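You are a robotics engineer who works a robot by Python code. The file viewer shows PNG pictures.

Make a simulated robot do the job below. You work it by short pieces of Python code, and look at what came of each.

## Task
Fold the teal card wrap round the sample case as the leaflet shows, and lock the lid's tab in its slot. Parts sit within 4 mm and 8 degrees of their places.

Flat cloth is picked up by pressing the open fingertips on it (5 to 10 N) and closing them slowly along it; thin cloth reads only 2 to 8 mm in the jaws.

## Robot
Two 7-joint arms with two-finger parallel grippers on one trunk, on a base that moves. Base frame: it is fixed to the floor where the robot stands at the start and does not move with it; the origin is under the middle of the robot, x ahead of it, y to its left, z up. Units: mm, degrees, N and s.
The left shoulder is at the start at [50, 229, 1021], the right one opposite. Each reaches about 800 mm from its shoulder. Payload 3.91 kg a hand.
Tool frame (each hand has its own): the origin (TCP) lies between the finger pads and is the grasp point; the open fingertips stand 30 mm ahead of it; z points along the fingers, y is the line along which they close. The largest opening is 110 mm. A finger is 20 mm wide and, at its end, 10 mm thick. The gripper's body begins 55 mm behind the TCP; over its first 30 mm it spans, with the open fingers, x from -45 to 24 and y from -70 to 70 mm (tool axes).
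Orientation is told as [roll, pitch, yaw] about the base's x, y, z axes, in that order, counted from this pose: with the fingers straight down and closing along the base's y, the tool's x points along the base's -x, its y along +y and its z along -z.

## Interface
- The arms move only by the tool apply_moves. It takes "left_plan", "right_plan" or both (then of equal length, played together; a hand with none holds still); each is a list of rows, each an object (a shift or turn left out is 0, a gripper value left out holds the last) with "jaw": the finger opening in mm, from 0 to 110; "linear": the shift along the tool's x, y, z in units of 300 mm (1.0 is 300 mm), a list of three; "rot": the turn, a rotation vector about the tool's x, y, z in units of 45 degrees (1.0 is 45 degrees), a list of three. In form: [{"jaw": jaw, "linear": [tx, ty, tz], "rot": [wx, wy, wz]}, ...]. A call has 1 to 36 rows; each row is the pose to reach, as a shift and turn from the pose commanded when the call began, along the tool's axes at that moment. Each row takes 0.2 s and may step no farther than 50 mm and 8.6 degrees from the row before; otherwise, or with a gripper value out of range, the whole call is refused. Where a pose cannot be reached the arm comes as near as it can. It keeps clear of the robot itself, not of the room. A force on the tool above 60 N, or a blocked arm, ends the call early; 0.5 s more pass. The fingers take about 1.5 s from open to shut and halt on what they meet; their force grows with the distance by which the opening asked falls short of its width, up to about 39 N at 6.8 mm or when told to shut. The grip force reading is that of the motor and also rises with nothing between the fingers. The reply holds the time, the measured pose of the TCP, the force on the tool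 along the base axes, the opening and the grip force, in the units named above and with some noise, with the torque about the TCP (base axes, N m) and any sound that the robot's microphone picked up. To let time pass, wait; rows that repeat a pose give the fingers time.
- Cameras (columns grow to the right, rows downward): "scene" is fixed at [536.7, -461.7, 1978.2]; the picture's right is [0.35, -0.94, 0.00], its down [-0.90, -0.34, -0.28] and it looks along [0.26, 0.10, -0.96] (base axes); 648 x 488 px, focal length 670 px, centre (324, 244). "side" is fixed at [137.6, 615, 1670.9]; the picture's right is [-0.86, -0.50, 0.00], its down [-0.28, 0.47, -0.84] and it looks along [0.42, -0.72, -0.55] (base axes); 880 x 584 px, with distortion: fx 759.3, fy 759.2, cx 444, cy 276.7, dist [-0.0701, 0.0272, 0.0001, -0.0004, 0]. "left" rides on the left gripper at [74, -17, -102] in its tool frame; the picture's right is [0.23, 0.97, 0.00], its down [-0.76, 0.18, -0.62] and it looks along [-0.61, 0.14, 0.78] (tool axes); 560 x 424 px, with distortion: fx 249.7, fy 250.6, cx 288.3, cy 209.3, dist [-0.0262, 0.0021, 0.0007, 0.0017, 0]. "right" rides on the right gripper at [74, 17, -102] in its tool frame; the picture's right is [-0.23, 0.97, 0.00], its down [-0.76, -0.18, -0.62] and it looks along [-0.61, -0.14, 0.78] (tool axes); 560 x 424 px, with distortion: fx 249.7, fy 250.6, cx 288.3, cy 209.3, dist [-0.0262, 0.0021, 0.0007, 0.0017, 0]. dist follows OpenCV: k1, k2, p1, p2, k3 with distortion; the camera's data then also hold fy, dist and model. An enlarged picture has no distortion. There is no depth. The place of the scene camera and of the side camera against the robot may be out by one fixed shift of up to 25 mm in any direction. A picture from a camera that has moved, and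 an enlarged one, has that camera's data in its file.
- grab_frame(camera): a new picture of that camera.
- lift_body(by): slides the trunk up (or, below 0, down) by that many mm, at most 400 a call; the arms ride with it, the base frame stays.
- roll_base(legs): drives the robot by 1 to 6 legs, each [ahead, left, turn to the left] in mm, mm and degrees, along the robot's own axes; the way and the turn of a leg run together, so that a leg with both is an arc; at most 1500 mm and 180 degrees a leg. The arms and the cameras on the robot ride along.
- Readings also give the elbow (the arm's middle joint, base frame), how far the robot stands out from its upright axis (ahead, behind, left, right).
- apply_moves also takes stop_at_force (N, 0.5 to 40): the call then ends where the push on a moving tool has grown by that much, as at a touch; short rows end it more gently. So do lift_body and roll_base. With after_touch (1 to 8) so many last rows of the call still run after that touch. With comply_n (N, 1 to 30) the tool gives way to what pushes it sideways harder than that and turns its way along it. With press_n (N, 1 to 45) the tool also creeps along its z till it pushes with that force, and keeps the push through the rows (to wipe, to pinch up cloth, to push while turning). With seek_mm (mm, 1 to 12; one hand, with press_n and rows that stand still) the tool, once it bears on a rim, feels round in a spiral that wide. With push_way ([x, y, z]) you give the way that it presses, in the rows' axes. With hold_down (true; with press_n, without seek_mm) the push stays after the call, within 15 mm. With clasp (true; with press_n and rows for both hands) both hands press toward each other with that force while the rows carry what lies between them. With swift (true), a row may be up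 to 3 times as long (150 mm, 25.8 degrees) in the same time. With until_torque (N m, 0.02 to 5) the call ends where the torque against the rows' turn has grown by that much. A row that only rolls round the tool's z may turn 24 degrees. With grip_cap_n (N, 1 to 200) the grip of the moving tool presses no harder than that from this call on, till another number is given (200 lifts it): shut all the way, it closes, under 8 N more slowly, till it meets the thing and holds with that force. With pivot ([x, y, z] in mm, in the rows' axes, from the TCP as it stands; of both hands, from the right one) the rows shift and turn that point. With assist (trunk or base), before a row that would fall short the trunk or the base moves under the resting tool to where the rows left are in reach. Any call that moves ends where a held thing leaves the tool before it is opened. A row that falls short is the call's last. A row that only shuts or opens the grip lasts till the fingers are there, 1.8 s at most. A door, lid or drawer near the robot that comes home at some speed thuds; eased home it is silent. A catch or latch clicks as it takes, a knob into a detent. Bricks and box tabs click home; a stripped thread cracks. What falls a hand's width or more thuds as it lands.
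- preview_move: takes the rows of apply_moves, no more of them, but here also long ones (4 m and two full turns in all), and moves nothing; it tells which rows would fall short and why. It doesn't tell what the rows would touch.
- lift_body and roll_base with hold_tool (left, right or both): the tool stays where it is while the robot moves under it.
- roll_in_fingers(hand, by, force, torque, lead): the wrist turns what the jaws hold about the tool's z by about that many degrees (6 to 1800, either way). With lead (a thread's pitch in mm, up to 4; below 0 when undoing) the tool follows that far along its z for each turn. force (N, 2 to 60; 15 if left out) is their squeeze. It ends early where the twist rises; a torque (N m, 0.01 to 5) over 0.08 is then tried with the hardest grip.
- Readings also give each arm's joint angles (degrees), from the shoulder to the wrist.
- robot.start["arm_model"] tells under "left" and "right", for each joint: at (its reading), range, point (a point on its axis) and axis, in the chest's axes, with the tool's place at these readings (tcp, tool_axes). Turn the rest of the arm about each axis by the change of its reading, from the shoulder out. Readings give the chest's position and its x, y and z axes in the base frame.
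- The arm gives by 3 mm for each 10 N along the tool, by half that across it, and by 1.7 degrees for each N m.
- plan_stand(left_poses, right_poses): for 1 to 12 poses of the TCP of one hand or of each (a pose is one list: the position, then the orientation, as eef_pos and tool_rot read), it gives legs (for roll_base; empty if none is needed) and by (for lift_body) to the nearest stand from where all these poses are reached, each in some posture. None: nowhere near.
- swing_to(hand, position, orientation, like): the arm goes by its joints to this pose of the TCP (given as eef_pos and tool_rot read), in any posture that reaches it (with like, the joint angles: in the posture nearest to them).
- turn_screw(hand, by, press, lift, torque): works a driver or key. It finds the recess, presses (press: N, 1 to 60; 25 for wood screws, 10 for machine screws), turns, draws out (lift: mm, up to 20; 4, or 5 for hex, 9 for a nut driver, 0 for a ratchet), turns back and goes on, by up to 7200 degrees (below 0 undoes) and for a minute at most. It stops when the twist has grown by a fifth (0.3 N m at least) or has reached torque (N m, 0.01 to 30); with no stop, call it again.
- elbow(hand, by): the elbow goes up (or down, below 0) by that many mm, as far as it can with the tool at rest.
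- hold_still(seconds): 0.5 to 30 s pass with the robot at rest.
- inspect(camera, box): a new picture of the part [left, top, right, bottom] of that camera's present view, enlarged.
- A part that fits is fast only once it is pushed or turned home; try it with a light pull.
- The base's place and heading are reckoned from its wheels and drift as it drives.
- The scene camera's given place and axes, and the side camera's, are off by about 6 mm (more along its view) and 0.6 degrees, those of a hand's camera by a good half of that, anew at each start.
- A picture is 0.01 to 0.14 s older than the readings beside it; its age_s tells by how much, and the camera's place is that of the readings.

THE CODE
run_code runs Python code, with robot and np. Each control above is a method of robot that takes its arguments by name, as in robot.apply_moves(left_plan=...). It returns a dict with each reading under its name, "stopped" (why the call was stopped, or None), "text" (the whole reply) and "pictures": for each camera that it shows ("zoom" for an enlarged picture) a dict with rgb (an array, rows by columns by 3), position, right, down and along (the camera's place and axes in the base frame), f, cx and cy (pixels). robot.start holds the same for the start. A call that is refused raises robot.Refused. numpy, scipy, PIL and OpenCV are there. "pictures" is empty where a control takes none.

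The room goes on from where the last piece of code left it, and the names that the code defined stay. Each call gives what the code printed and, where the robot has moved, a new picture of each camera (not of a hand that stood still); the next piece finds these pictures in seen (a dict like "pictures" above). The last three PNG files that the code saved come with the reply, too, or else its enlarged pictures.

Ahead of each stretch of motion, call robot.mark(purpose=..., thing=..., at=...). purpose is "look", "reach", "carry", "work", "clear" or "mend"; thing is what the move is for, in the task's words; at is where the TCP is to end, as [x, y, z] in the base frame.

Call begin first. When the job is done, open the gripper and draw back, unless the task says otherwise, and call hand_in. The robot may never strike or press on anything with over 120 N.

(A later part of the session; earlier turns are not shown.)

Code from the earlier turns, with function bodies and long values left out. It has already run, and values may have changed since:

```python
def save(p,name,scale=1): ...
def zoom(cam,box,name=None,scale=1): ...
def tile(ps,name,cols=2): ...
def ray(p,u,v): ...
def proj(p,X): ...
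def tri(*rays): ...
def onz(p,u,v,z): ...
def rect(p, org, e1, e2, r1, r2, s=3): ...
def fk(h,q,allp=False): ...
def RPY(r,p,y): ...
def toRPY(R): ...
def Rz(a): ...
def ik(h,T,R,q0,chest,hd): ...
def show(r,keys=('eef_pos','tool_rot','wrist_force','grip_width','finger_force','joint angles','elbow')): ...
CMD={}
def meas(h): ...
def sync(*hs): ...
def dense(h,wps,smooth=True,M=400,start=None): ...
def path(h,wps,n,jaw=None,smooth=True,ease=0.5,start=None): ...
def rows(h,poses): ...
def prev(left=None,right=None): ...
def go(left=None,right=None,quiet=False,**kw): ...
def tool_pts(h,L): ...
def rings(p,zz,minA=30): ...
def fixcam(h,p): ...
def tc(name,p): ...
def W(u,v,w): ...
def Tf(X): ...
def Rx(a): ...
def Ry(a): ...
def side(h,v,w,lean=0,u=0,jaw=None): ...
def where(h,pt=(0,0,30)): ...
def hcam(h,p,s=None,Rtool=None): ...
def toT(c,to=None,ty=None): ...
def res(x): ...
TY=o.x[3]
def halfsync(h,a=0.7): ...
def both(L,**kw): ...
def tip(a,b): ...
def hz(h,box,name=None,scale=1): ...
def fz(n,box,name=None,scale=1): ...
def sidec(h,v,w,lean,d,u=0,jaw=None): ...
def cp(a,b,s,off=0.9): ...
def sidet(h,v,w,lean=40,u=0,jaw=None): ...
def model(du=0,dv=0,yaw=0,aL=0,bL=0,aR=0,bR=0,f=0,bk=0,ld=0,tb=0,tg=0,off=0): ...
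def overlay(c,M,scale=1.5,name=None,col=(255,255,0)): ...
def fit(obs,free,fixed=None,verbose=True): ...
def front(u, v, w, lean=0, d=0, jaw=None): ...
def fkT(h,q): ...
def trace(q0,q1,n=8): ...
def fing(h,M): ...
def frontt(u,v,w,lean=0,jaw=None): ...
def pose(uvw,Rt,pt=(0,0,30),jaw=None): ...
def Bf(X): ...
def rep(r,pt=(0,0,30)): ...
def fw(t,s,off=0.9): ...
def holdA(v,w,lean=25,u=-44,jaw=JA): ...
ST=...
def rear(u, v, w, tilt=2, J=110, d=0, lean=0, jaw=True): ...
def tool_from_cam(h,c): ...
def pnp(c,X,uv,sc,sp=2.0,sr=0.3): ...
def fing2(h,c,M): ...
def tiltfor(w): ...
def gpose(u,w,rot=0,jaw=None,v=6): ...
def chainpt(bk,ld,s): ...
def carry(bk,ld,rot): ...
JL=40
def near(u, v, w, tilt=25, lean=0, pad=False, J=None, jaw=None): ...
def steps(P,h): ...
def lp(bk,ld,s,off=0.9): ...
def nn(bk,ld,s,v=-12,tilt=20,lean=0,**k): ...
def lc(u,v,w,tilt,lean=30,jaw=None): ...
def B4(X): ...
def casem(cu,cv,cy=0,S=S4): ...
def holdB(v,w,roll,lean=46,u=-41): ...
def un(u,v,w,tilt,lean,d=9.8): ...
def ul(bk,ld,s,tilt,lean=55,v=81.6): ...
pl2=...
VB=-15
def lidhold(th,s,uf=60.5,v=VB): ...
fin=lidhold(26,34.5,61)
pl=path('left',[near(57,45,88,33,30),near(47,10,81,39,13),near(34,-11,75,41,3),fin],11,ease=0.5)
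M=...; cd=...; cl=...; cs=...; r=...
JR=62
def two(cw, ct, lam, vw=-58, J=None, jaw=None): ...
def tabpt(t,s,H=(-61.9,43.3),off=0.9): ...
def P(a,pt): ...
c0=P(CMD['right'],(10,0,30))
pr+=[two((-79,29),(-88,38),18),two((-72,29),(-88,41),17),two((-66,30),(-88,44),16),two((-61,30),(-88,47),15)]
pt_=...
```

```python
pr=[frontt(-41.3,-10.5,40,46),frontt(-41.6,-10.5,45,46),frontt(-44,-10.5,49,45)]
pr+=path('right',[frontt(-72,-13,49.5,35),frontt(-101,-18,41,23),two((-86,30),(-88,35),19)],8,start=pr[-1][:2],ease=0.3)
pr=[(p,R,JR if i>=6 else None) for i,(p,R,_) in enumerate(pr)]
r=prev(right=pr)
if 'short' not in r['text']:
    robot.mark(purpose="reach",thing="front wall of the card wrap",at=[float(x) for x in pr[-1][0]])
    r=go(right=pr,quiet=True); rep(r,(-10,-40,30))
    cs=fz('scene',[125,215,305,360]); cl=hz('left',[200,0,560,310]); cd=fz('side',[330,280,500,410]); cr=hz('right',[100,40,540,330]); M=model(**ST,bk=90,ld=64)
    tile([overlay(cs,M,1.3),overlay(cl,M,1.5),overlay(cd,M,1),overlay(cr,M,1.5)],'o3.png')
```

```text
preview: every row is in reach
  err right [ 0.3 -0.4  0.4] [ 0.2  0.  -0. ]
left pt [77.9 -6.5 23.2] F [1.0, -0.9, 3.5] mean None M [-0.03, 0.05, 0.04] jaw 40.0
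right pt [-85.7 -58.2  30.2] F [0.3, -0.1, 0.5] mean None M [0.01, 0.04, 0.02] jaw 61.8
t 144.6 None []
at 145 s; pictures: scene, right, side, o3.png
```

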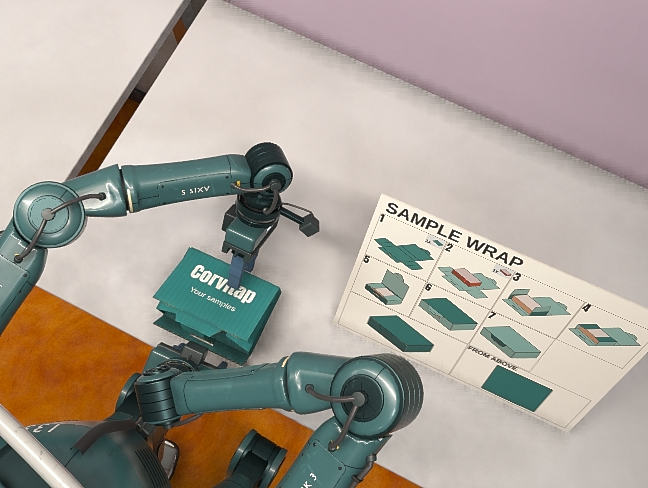

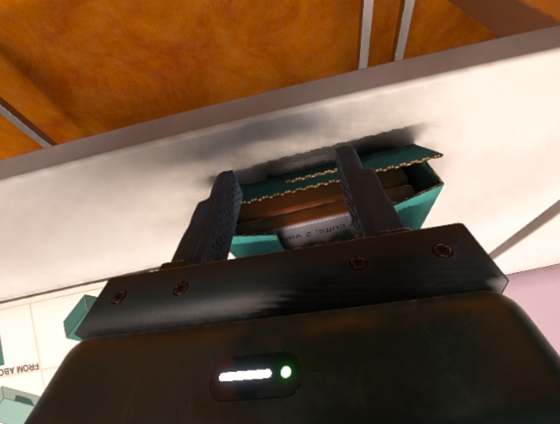

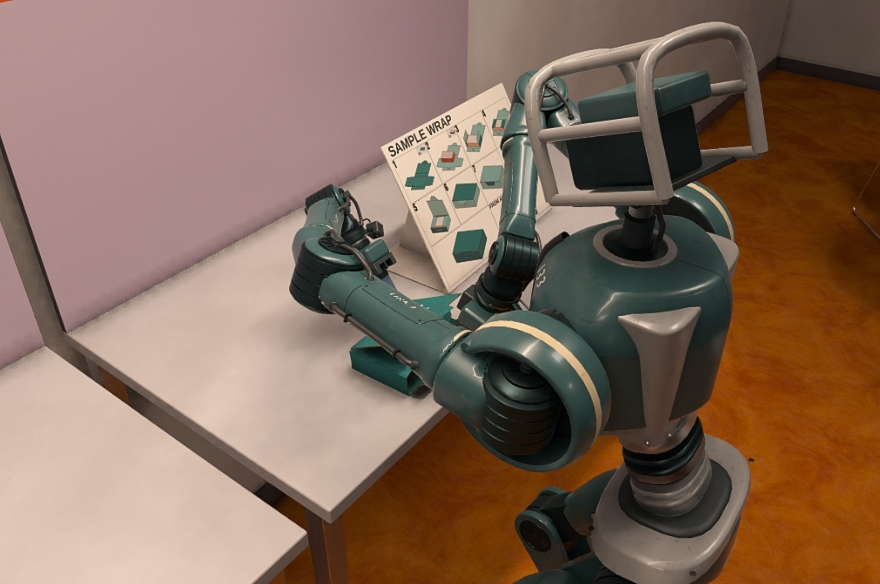

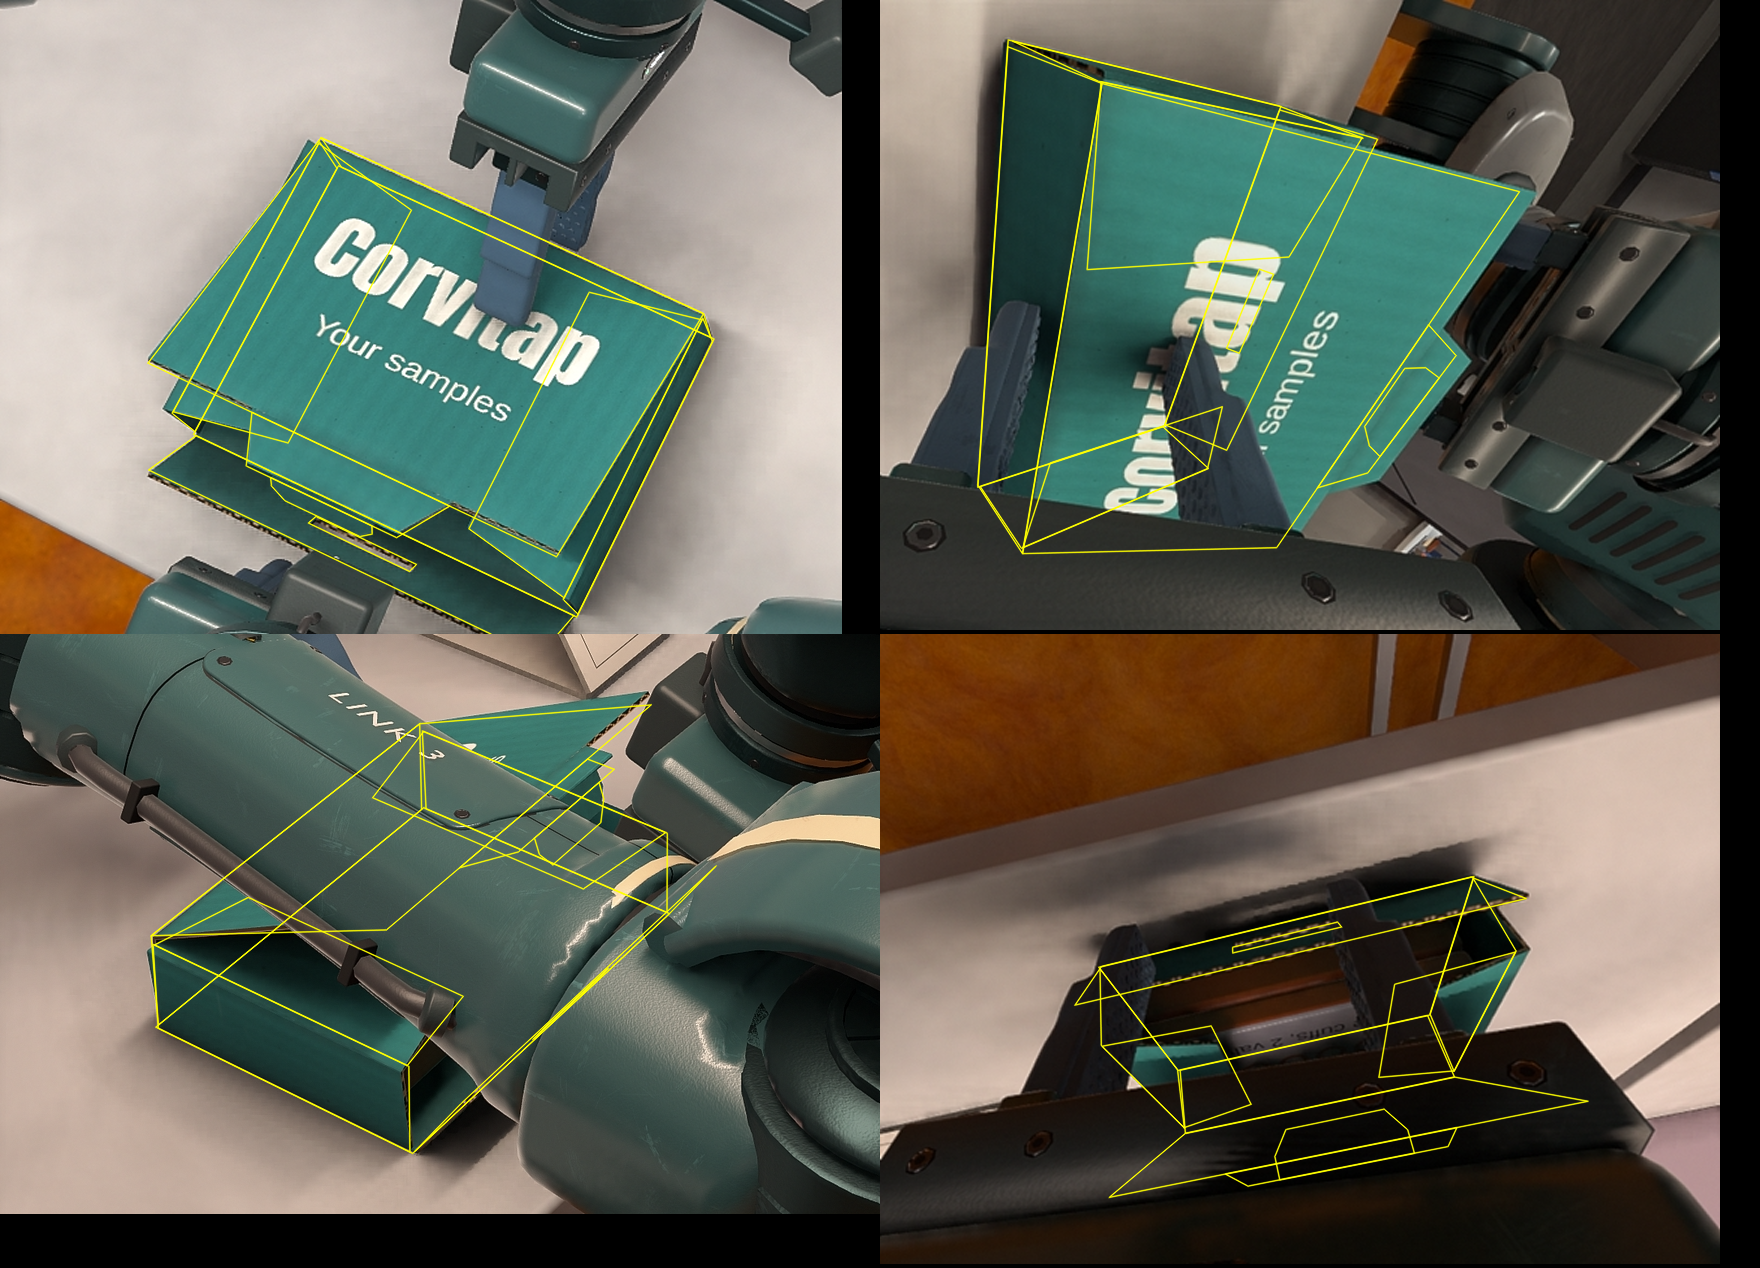

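```python
pr=[two((-80,28),(-88,37),18.5),two((-73.5,27.5),(-88,39),18),two((-67.5,27.8),(-88,41),17.5),two((-63,28),(-88,43),17),two((-61,28),(-88,44),17)]
pr+=[two((-61,28),(-88,44+k),17) for k in (1,2,3,4)]
pl=[lidhold(th,s,61) for th,s in ((26,34.5),(25.5,34.5),(24.5,34.6),(23,34.7),(20,35),(15,35.3),(9.5,35.7),(5,36),(2.5,36))]
pt_=[two((-61,28),(-86,51),17),two((-61,28),(-80,51),17),two((-60.6,28),(-76,49),17)]+[two((-60.4,28),tabpt(t,14),17) for t in (10,30,50,70,90)]
print(steps(pr+pt_,'right'))
r=prev(right=pr+pt_,left=pl+[pl[-1]]*len(pt_))
if 'short' not in r['text']:
    robot.mark(purpose="work",thing="front wall and lid of the card wrap",at=[float(x) for x in pr[-1][0]])
    r=go(right=pr,left=pl,quiet=True); rep(r,(-10,-40,30))
    cs=fz('scene',[125,215,305,360]); cl=hz('left',[200,0,560,310]); cd=fz('side',[330,280,500,410]); cr=hz('right',[170,90,450,290]); M=model(**{**ST,'f':89,'aL':86},bk=90,ld=86.5)
    tile([overlay(cs,M,1.3),overlay(cl,M,1.5),overlay(cd,M,1),overlay(cr,M,1.5)],'o3.png')
```

```text
[[4.6 4.8 4.6 4.  1.9 0.6 0.6 0.6 0.6 1.9 4.2 3.4 4.8 3.4 3.6 3.5 3.2]
 [5.9 5.7 5.3 4.2 2.  0.9 0.9 0.9 0.9 3.  5.1 3.6 6.1 4.1 4.  4.  3.9]]
preview: every row is in reach
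  err left [ 0.6 -0.9  0.5] [-0.1 -0.1  0. ]
  err right [-0.1 -0.4 -0.5] [ 0.   0.3 -0.2]
left pt [80.4 -5.9 25.1] F [0.7, 0.0, 2.5] mean None M [0.01, 0.06, -0.03] jaw 40.0
right pt [-61.3 -58.5  27.3] F [-1.2, -0.2, 1.1] mean None M [-0.05, 0.04, -0.02] jaw 61.7
t 146.7 None []
at 147 s; pictures: scene, right, left, side, o3.png
```

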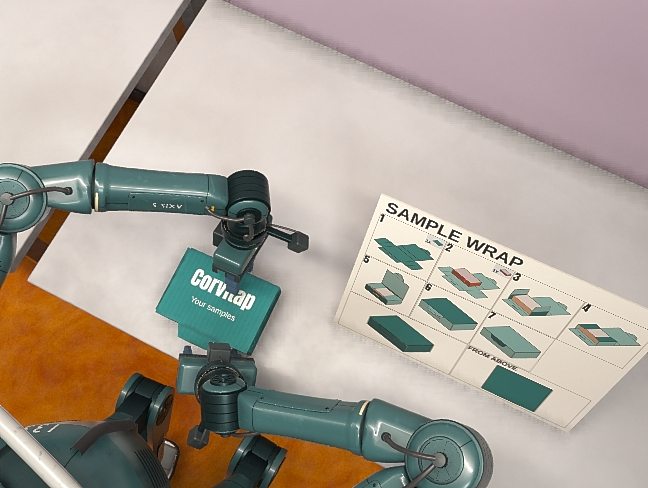

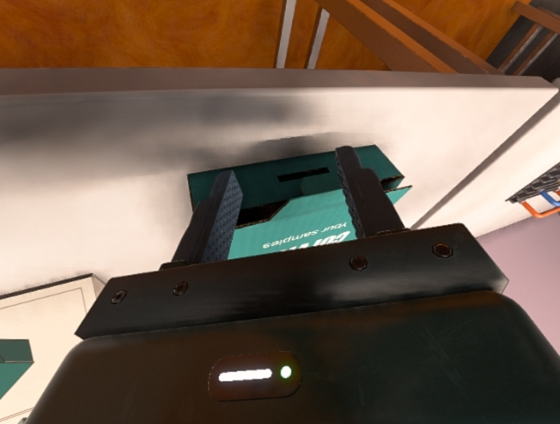

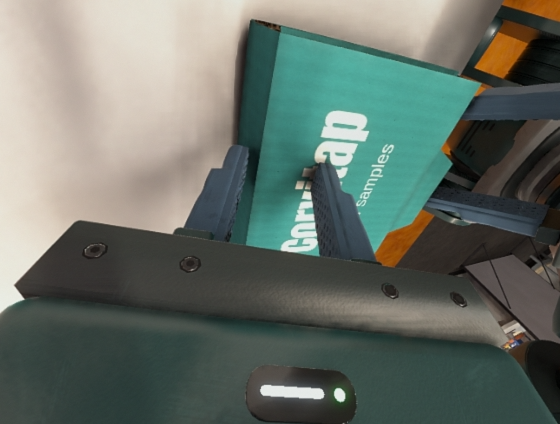

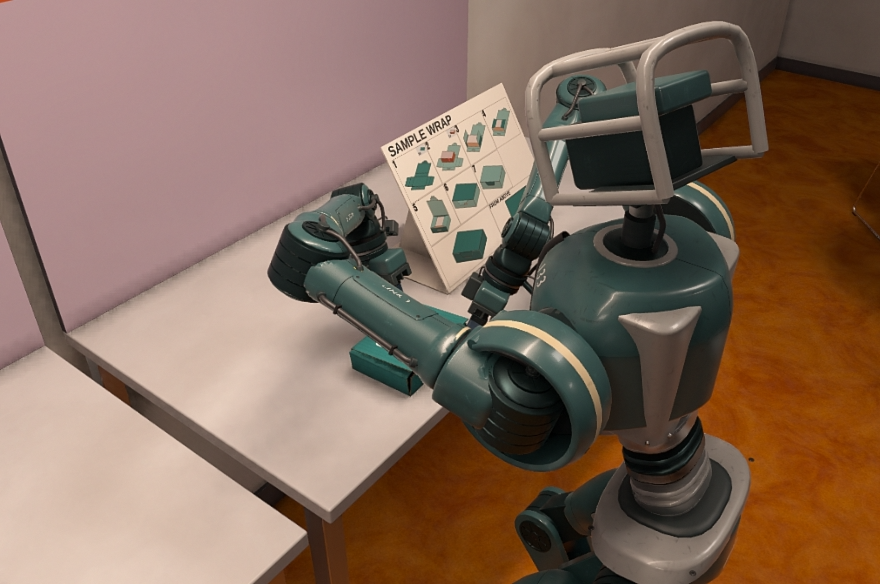

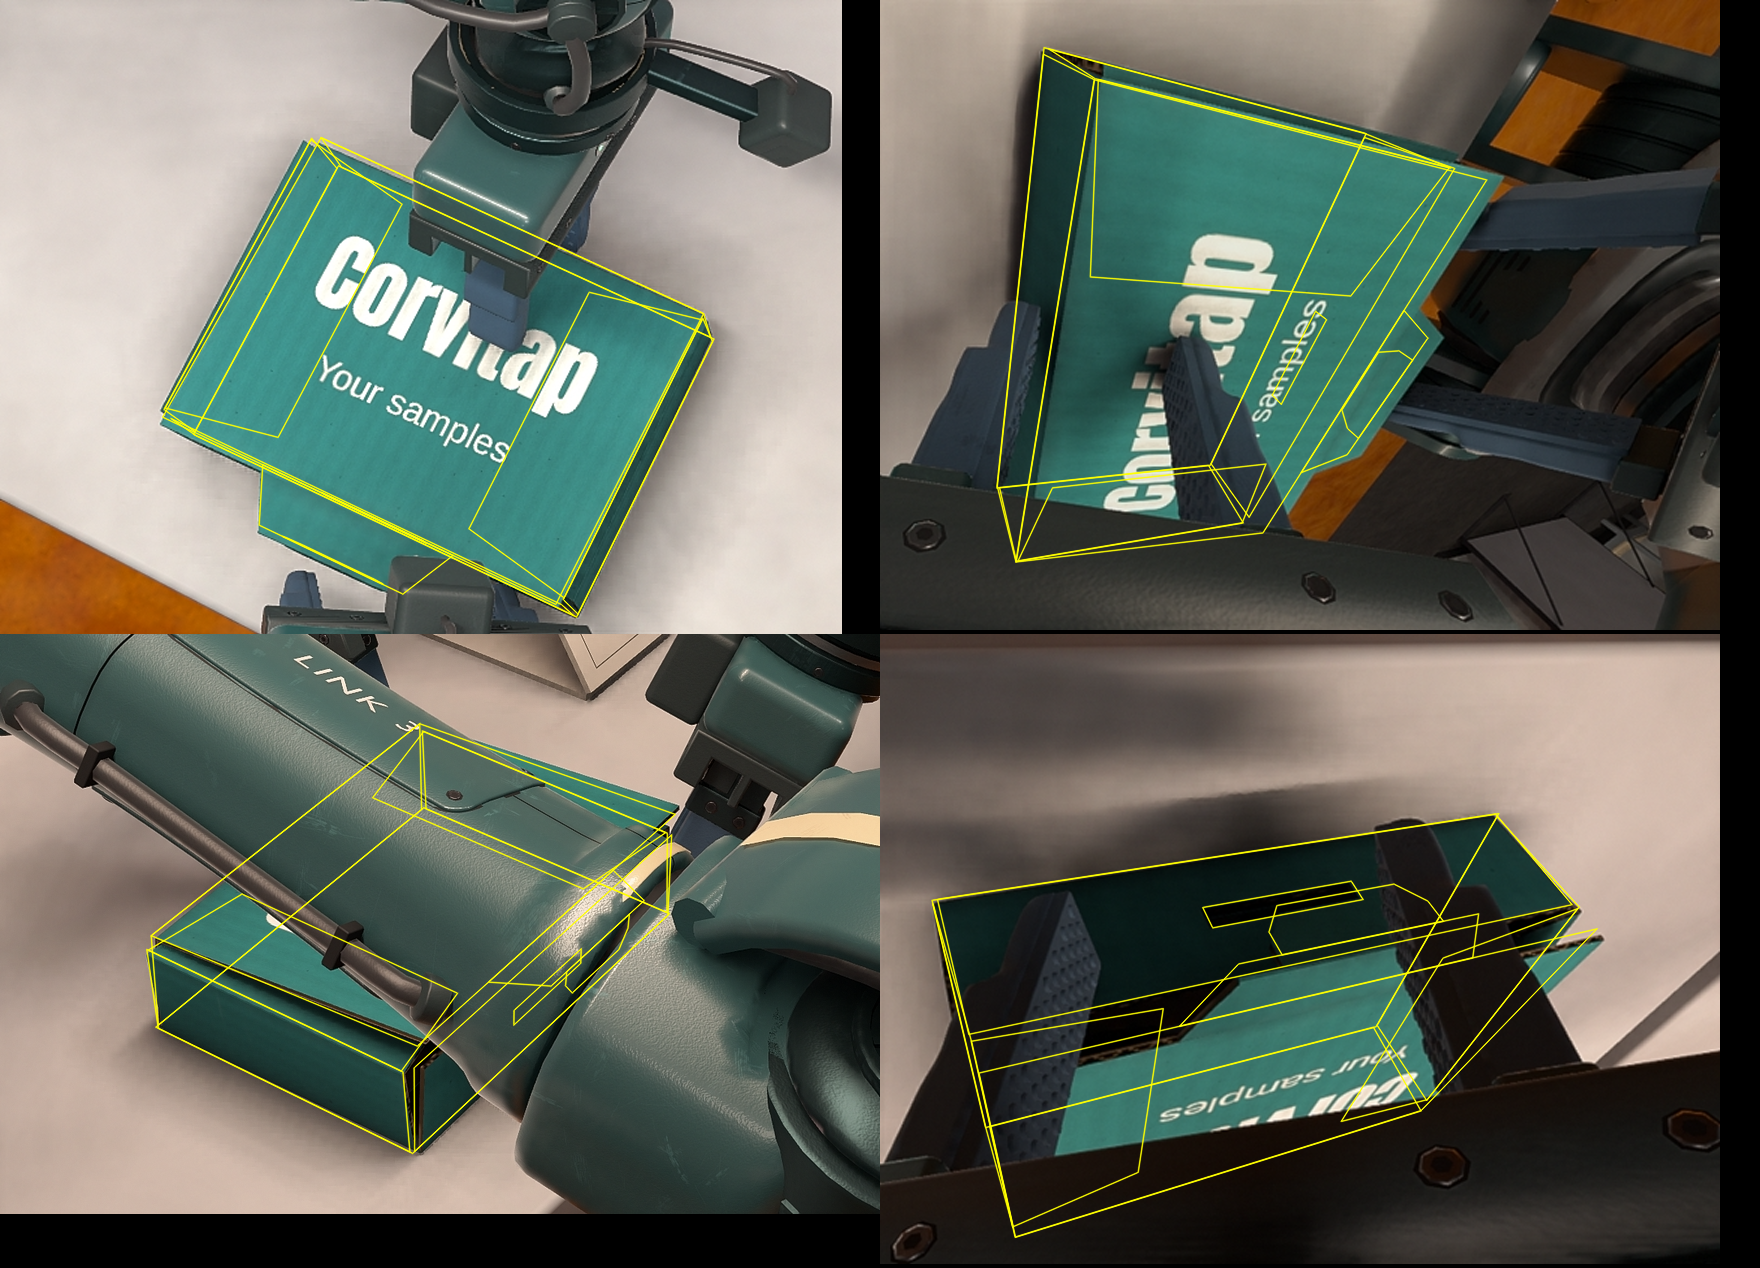

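```python
def gam(c,g=0.55):
    c=dict(c); c['rgb']=(255*(np.asarray(c['rgb'])/255.)**g).astype(np.uint8); return c
def fingers(h,J):
    out={}
    for nm,s in (('f1',1),('f2',-1)):
        out[h+nm]=np.array([where(h,(x,s*(J/2+y),30)) for x,y in ((-10,0),(10,0),(10,10),(-10,10))])
    return out
def sub(M,*ks): return {k:M[k] for k in ks}
cd=fz('side',[385,350,445,400]); cr=hz('right',[180,130,420,250]); cs=fz('scene',[145,290,265,380])
M=model(**{**ST,'f':87,'aL':84},bk=90,ld=85.3); F=fingers('right',JR); M2={**sub(M,'front','slot','lid','tab','tongue'),**F}
overlay(gam(cd),{**M2,**sub(M,'wallL')},1.4,'o1.png');overlay(gam(cr),M2,2.4,'o2.png');overlay(cs,M2,2,'o3.png');
```

```text
at 147 s; pictures: o1.png, o2.png, o3.png
```

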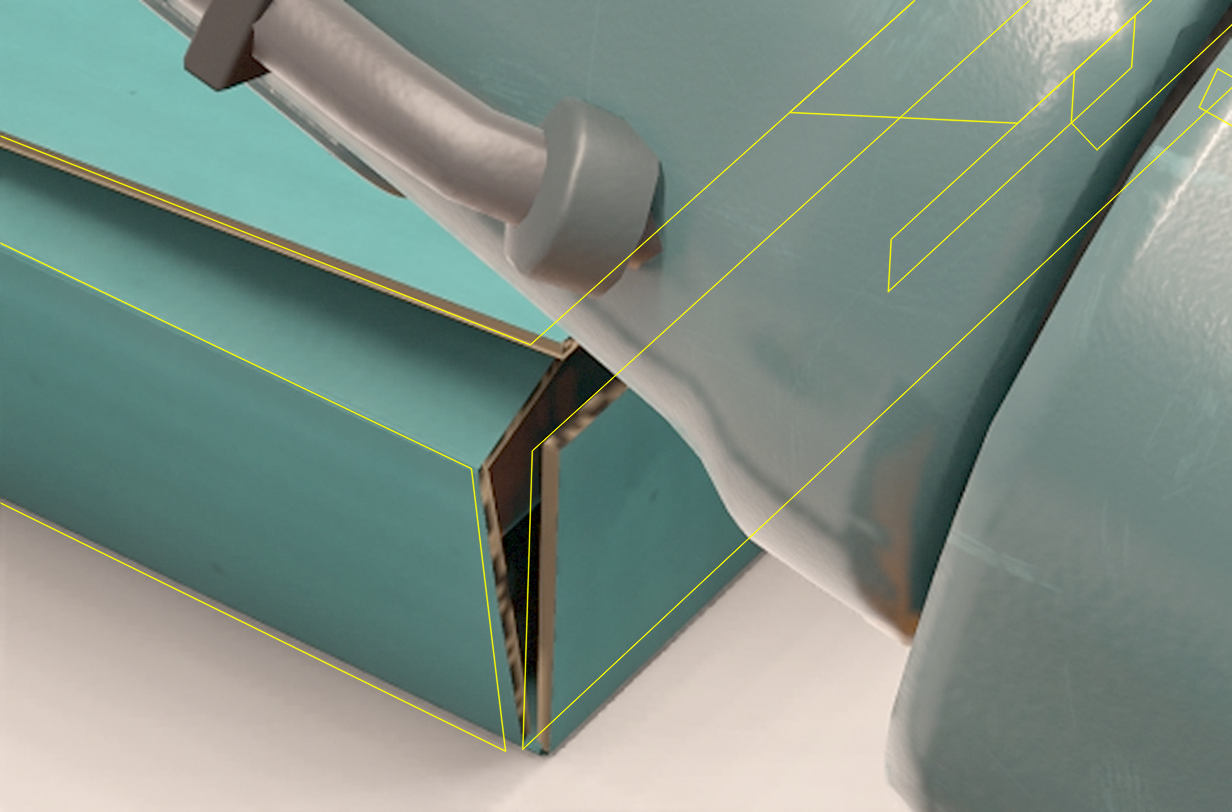

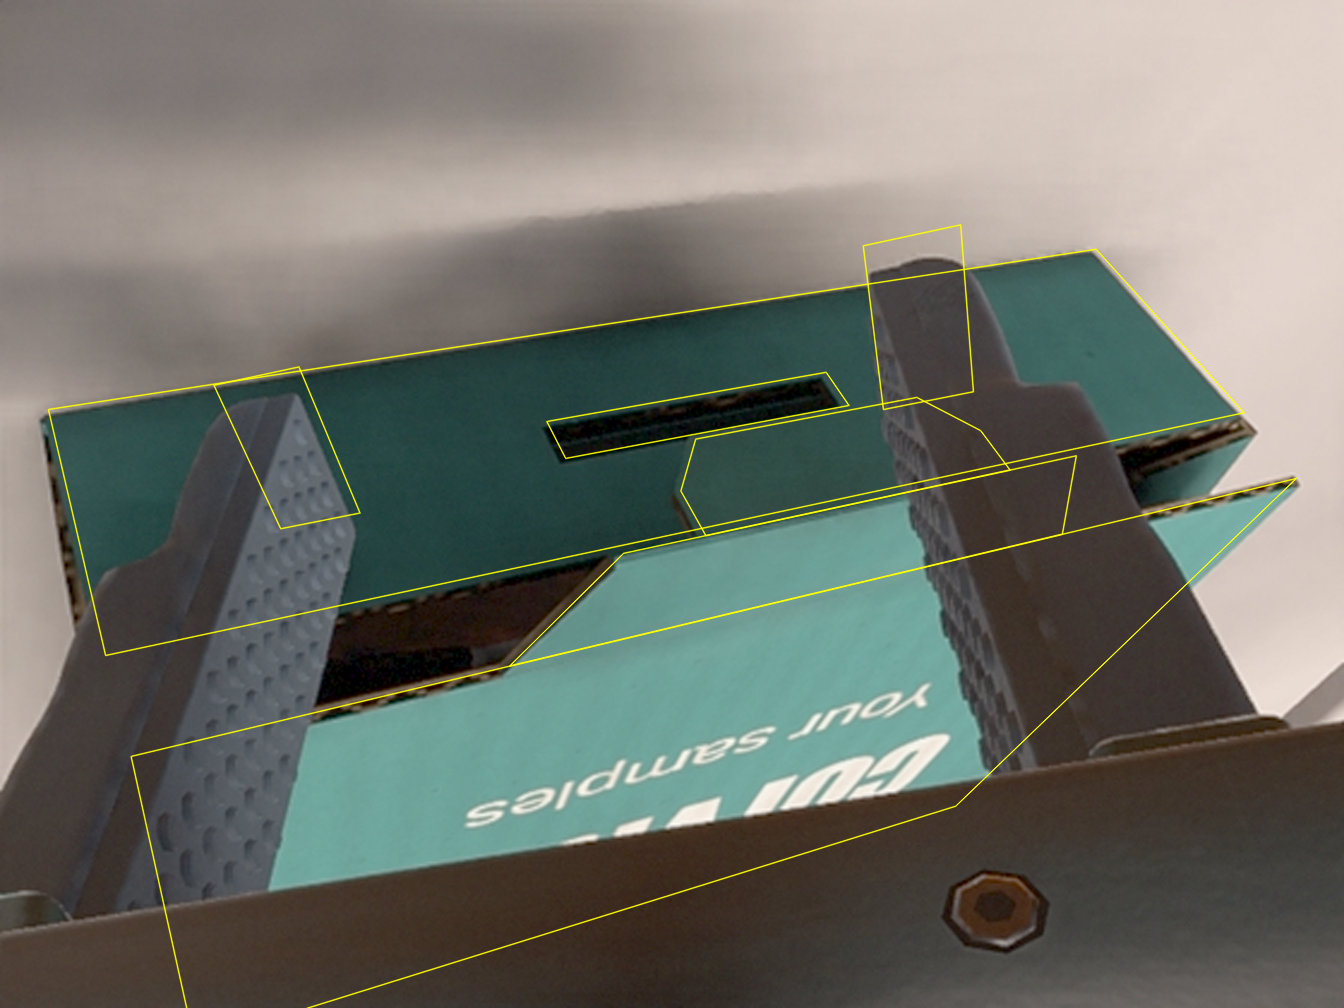

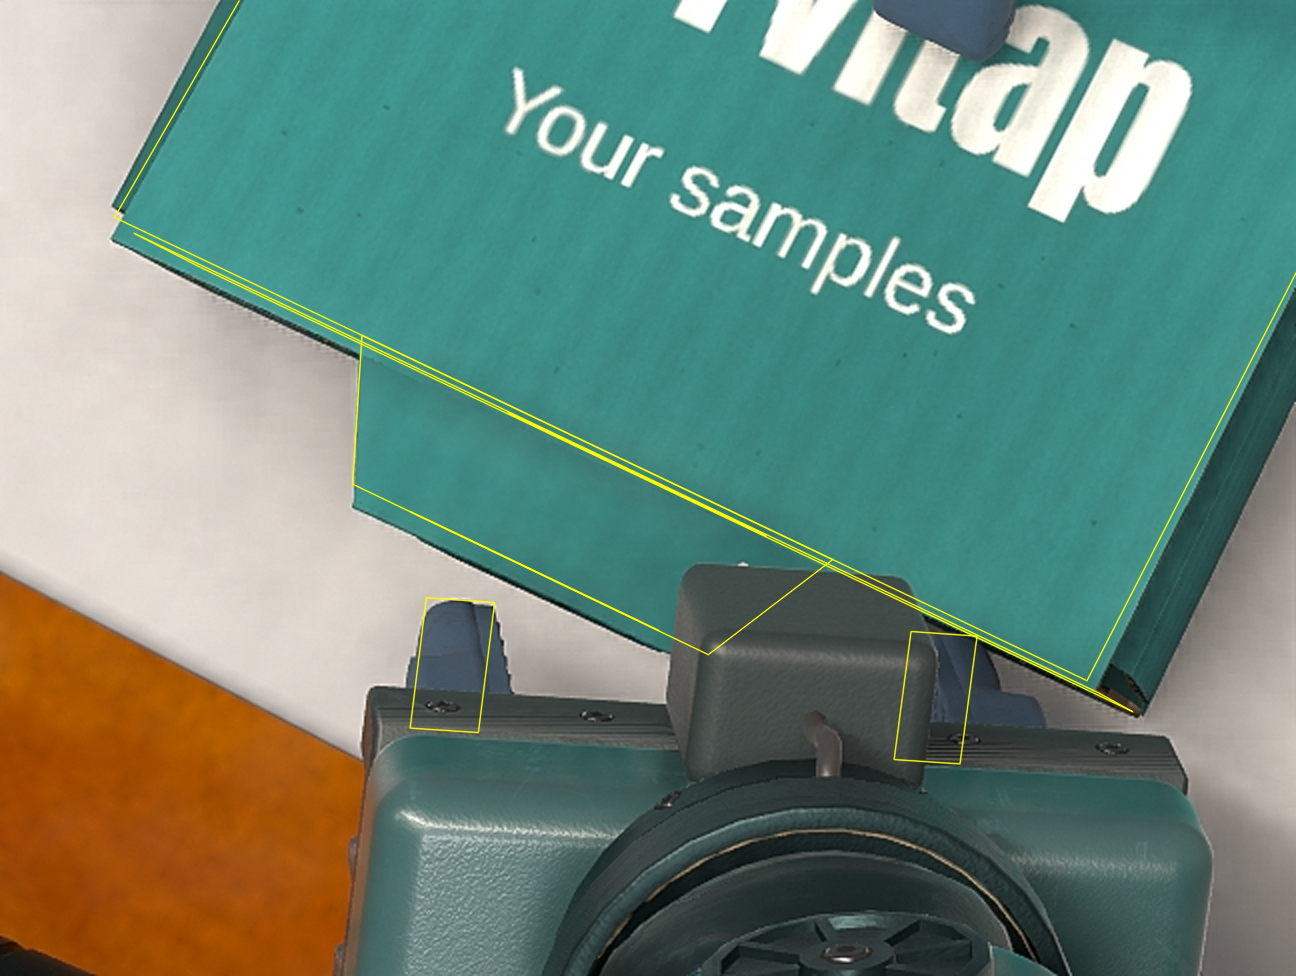

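```python
cs3=fz('scene',[140,235,300,365]); cd3=fz('side',[340,335,430,400])
overlay(gam(cs3,0.8),{},2,'o1.png');overlay(gam(cd3),{},1.4,'o2.png');
```

```text
at 147 s; pictures: o1.png, o2.png
```

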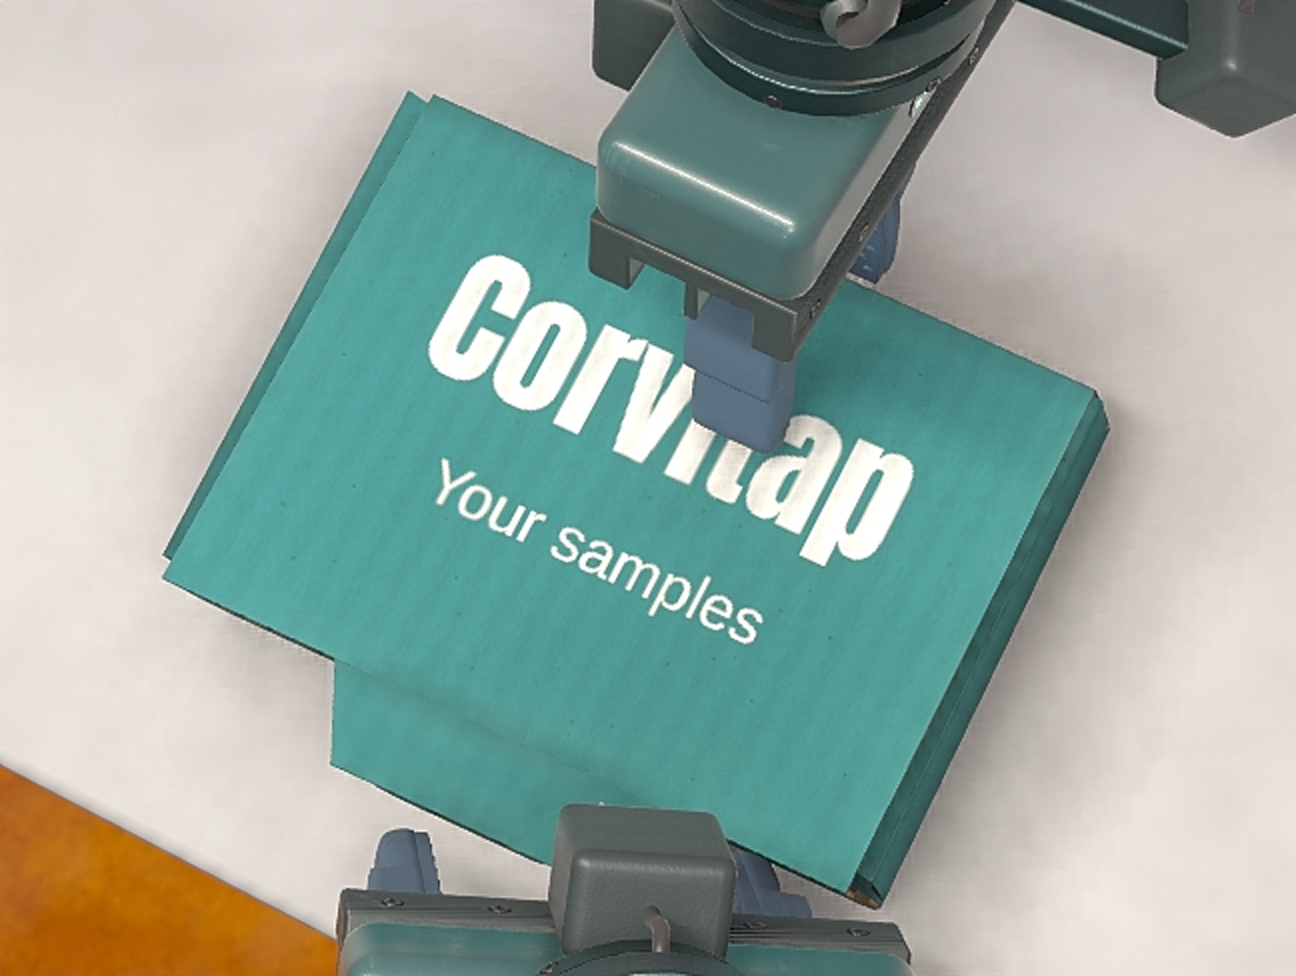

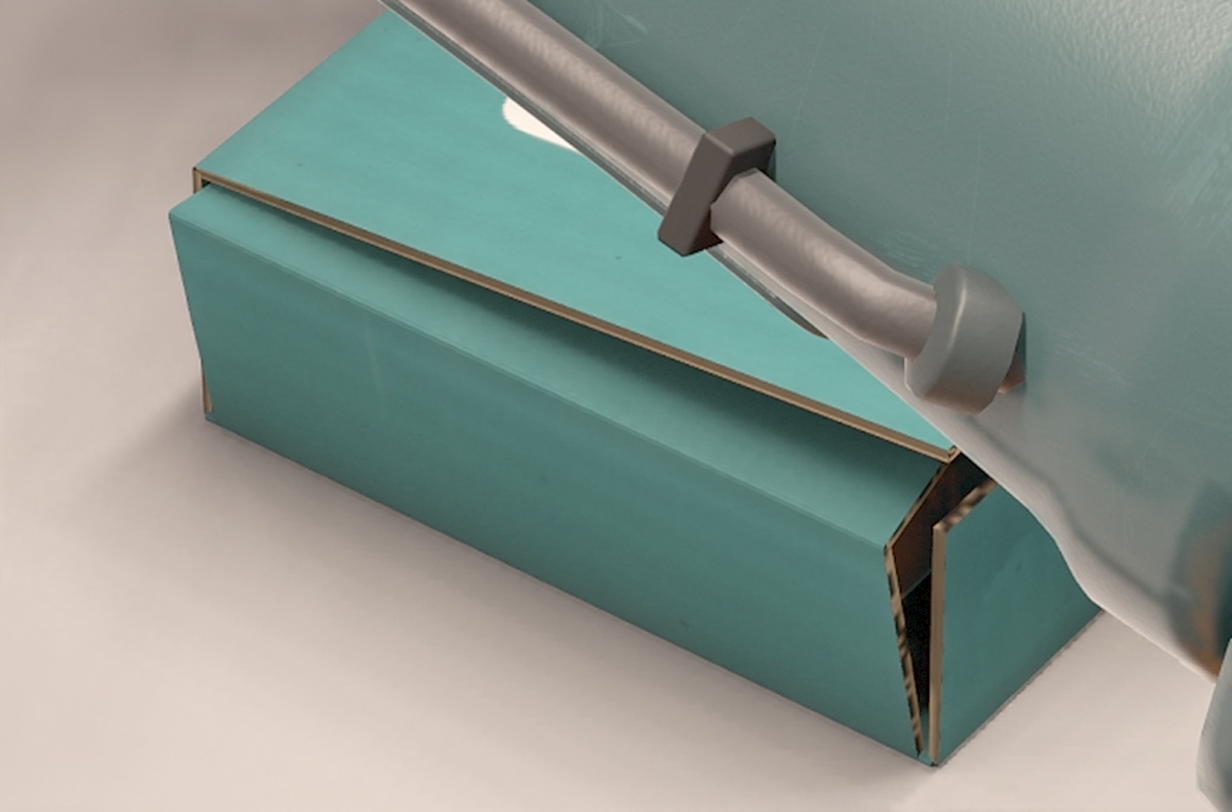

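```python
obs=[(cs3,2,'lid',0,(433,99)),(cs3,2,'lid',1,(164,578)),(cs3,2,'lid',2,(846,892)),(cs3,2,'lid',3,(1092,391)),(cs3,2,'tab',1,(332,762)),(cs3,2,'tab',0,(335,660)),(cs3,2,'wallL',1,(411,94)),(cs3,2,'wallL',2,(166,556)),(cs3,2,'front',3,(877,906)),(cs3,2,'back',3,(1107,428)),(cs3,2,'front',2,(849,895)),
(cd3,1.4,'lid',0,(198,173)),(cd3,1.4,'lid',1,(949,457)),(cd3,1.4,'front',1,(939,529)),(cd3,1.4,'front',0,(934,761)),(cd3,1.4,'back',0,(208,411)),(cd3,1.4,'wallL',2,(888,549)),(cd3,1.4,'wallL',1,(173,213))]
S5=fit(obs,dict(du=-1,dv=1,yaw=2,aL=85,f=88,bk=90,ld=85),dict(tb=0,tg=97.5,aR=88,bL=88,bR=88))
M=model(**S5)
def B5(X): return (np.array(X)-[S5['du'],S5['dv'],0])@Rz(S5['yaw'])
print('H',B5(M['tab'][0]),'Ct',B5(where('right',(-10,31,30))),'Cw',B5(where('right',(-10,-40,30))),'near',B5(where('left',(0,20,30))),'far',B5(where('left',(0,-20,30))))
for a,b in (((cs3,2,(164,578)),(cd3,1.4,(949,457))),((cs3,2,(433,99)),(cd3,1.4,(198,173))),((cs3,2,(166,556)),(cd3,1.4,(888,549)))):
    X,e=tri(ray(a[0],a[2][0]/a[1],a[2][1]/a[1]),ray(b[0],b[2][0]/b[1],b[2][1]/b[1])); print(B5(X),e)
```

```text
{'du': -0.5, 'dv': 0.4, 'yaw': 2.3, 'aL': 83.5, 'f': 86.8, 'bk': 92.0, 'ld': 83.5} res [-0.2 -0.3 -0.2 -0.  -0.6  0.1  0.   0.3 -0.2 -0.1  0.3 -0.4  0.3 -0.9 -0.4  0.5  0.1  0.3  0.1 -0.1  1.  -0.1  0.1 -0.6  0.1  0.2  0.3  0.5 -0.1  0.2  0.2
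  0.4  0.6 -0.1 -0.5 -0.3]
H [-63.   39.5  52.8] Ct [-87.3   5.5  47.5] Cw [-61.3 -57.4  27.3] near [ 24.7 -15.7  46.2] far [ 62.1 -16.1  32.1]
[-62.9  81.4  52.9] [0.04662264477156914, 0.04662264477159883]
[58.1 81.6 42.4] [0.09780441620401117, 0.09780441620397214]
[-57.6  87.4  39.6] [0.03403460595247665, 0.03403460595240049]
at 147 s; pictures: none, as the robot has not moved
```

```python
ST.update({k:S5[k] for k in ST})
halfsync('right',0.4)
n0=P(CMD['left'],(0,20,30)); f0=P(CMD['left'],(0,-20,30)); t0=np.degrees(np.arctan2(n0[2]-f0[2],f0[0]-n0[0])); print(n0,f0,t0)
RL0=Rz(-TY-ST['yaw'])@CMD['left'][1]
def ladj(du,dw,dt): return pose(n0+[du,0,dw],Ry(dt)@RL0,(0,20,30))
pl=[ladj(-0.5,-1.3,1),ladj(-1,-2.3,2),ladj(-1.2,-2.6,2.5)]
HH=(-63,43.3)
pr=[two((-60.6,28),(-88.5,49),17,-57.5),two((-60.3,28),(-88.5,51.5),17,-57.5),two((-60.1,28),(-86,53),17,-57.5),two((-60.1,28),(-81,53),17,-57.5),two((-60.1,28),(-77.3,50.5),17,-57.5),two((-60.1,28),(-77,46),17,-57.5)]
pr+=[two((-60.1,28),tabpt(t,14,HH),17,-57.5) for t in (10,24,36)]
pl+=[pl[-1]]*(len(pr)-len(pl))
r=prev(right=pr,left=pl)
def look(M,box=[180,110,420,260]):
    global cd,cr,cs,cl
    cd=fz('side',[340,335,440,400]); cr=hz('right',box); cs=fz('scene',[140,235,300,370]); cl=hz('left',[200,0,560,310])
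    M2={**sub(M,'front','slot','lid','tab','tongue'),**fingers('right',JR)}
    overlay(gam(cr),{},2.2,'o2.png')
    tile([overlay(gam(cs,0.8),M2,1.35),overlay(gam(cr),M2,1.5),overlay(gam(cd),{**M2,**sub(M,'wallL','back')},1),overlay(gam(cl,0.8),{},1.5)],'o3.png')
if 'short' not in r['text']:
    robot.mark(purpose="work",thing="lid's tab",at=[float(x) for x in two((-60.3,28),tabpt(90,15),17,-57.5)[0]])
    r=go(right=pr,left=pl,quiet=True); rep(r,(-10,31,30))
    look(model(**{**ST,'f':89.5,'tb':36},bk=91.5,ld=88.5))
```

```text
[ 24.  -14.8  45.8] [ 61.5 -15.2  31.7] 20.665683201691145
preview: right hand would fall short: row 2, 3 (row 2: joint 4 at its end (1 is at the shoulder); short by 4.0 mm and 3.0 degrees; another posture of the arm reaches the last pose; with assist the robot looks for a place from which the rows are in reach)
at 147 s; pictures: scene, side
```

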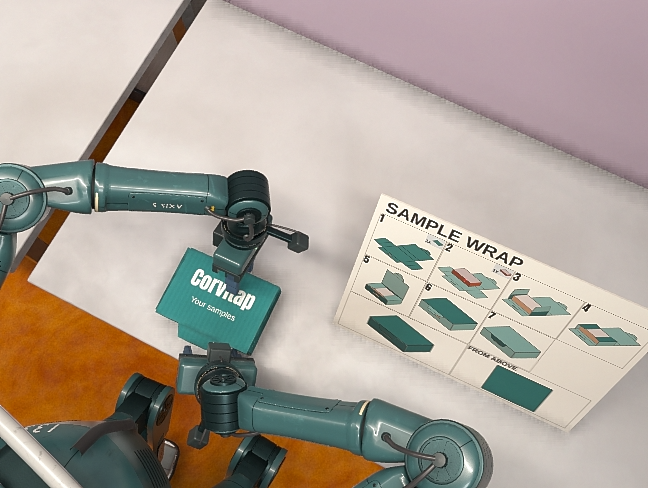

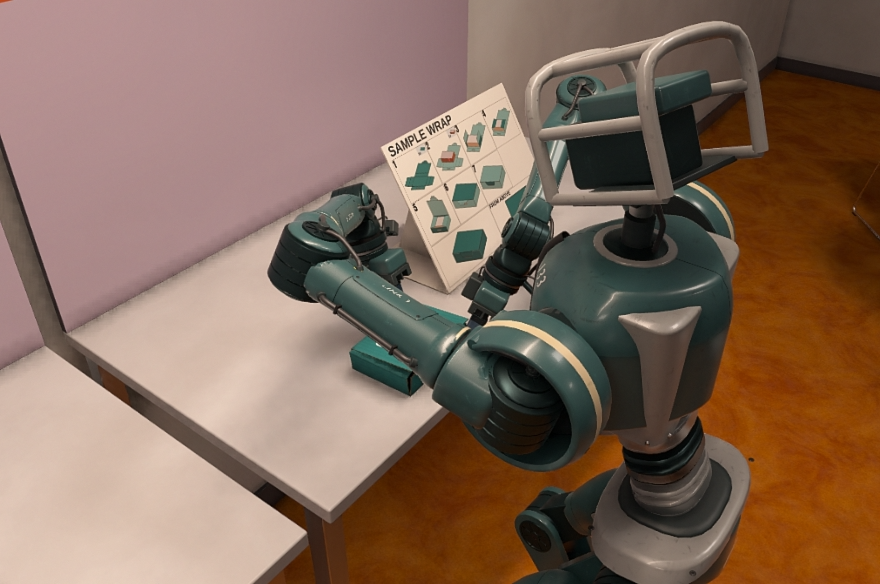

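```python
pl=[ladj(-0.6,-1.6,1.2),ladj(-1.2,-2.6,2.5)]
pr=[two((-60.8,28),(-87.3,47.8),17,-57.5),two((-60.5,28),(-86.8,48.6),17,-57.5),two((-60.2,28),(-85,50.3),17,-57.5),two((-60.1,28),(-81,51.8),17,-57.5),two((-60.1,28),(-77.3,50.2),17,-57.5),two((-60.1,28),(-77,46),17,-57.5)]
pr+=[two((-60.1,28),tabpt(t,14,HH),17,-57.5) for t in (10,24,36)]
pl+=[pl[-1]]*(len(pr)-len(pl))
r=prev(right=pr,left=pl)
if 'short' not in r['text']:
    robot.mark(purpose="work",thing="lid's tab",at=[float(x) for x in two((-60.3,28),tabpt(90,15),17,-57.5)[0]])
    r=go(right=pr,left=pl,quiet=True); rep(r,(-10,31,30))
    look(model(**{**ST,'f':89.5,'tb':36},bk=91.5,ld=88.5))
```

```text
preview: every row is in reach
  err left [ 1.2  0.8 -0.6] [-0.1 -0.1  0. ]
  err right [-1.1 -1.   1.4] [0.3 0.3 0.1]
left pt [14.  -3.8 46.8] F [2.0, -0.6, 2.7] mean None M [-0.01, 0.0, -0.02] jaw 40.5
right pt [-76.1  10.5  37.3] F [-2.4, -2.5, 2.3] mean None M [0.12, 0.05, -0.01] jaw 61.8
t 148.9 None []
at 149 s; pictures: scene, right, left, side, o2.png, o3.png
```

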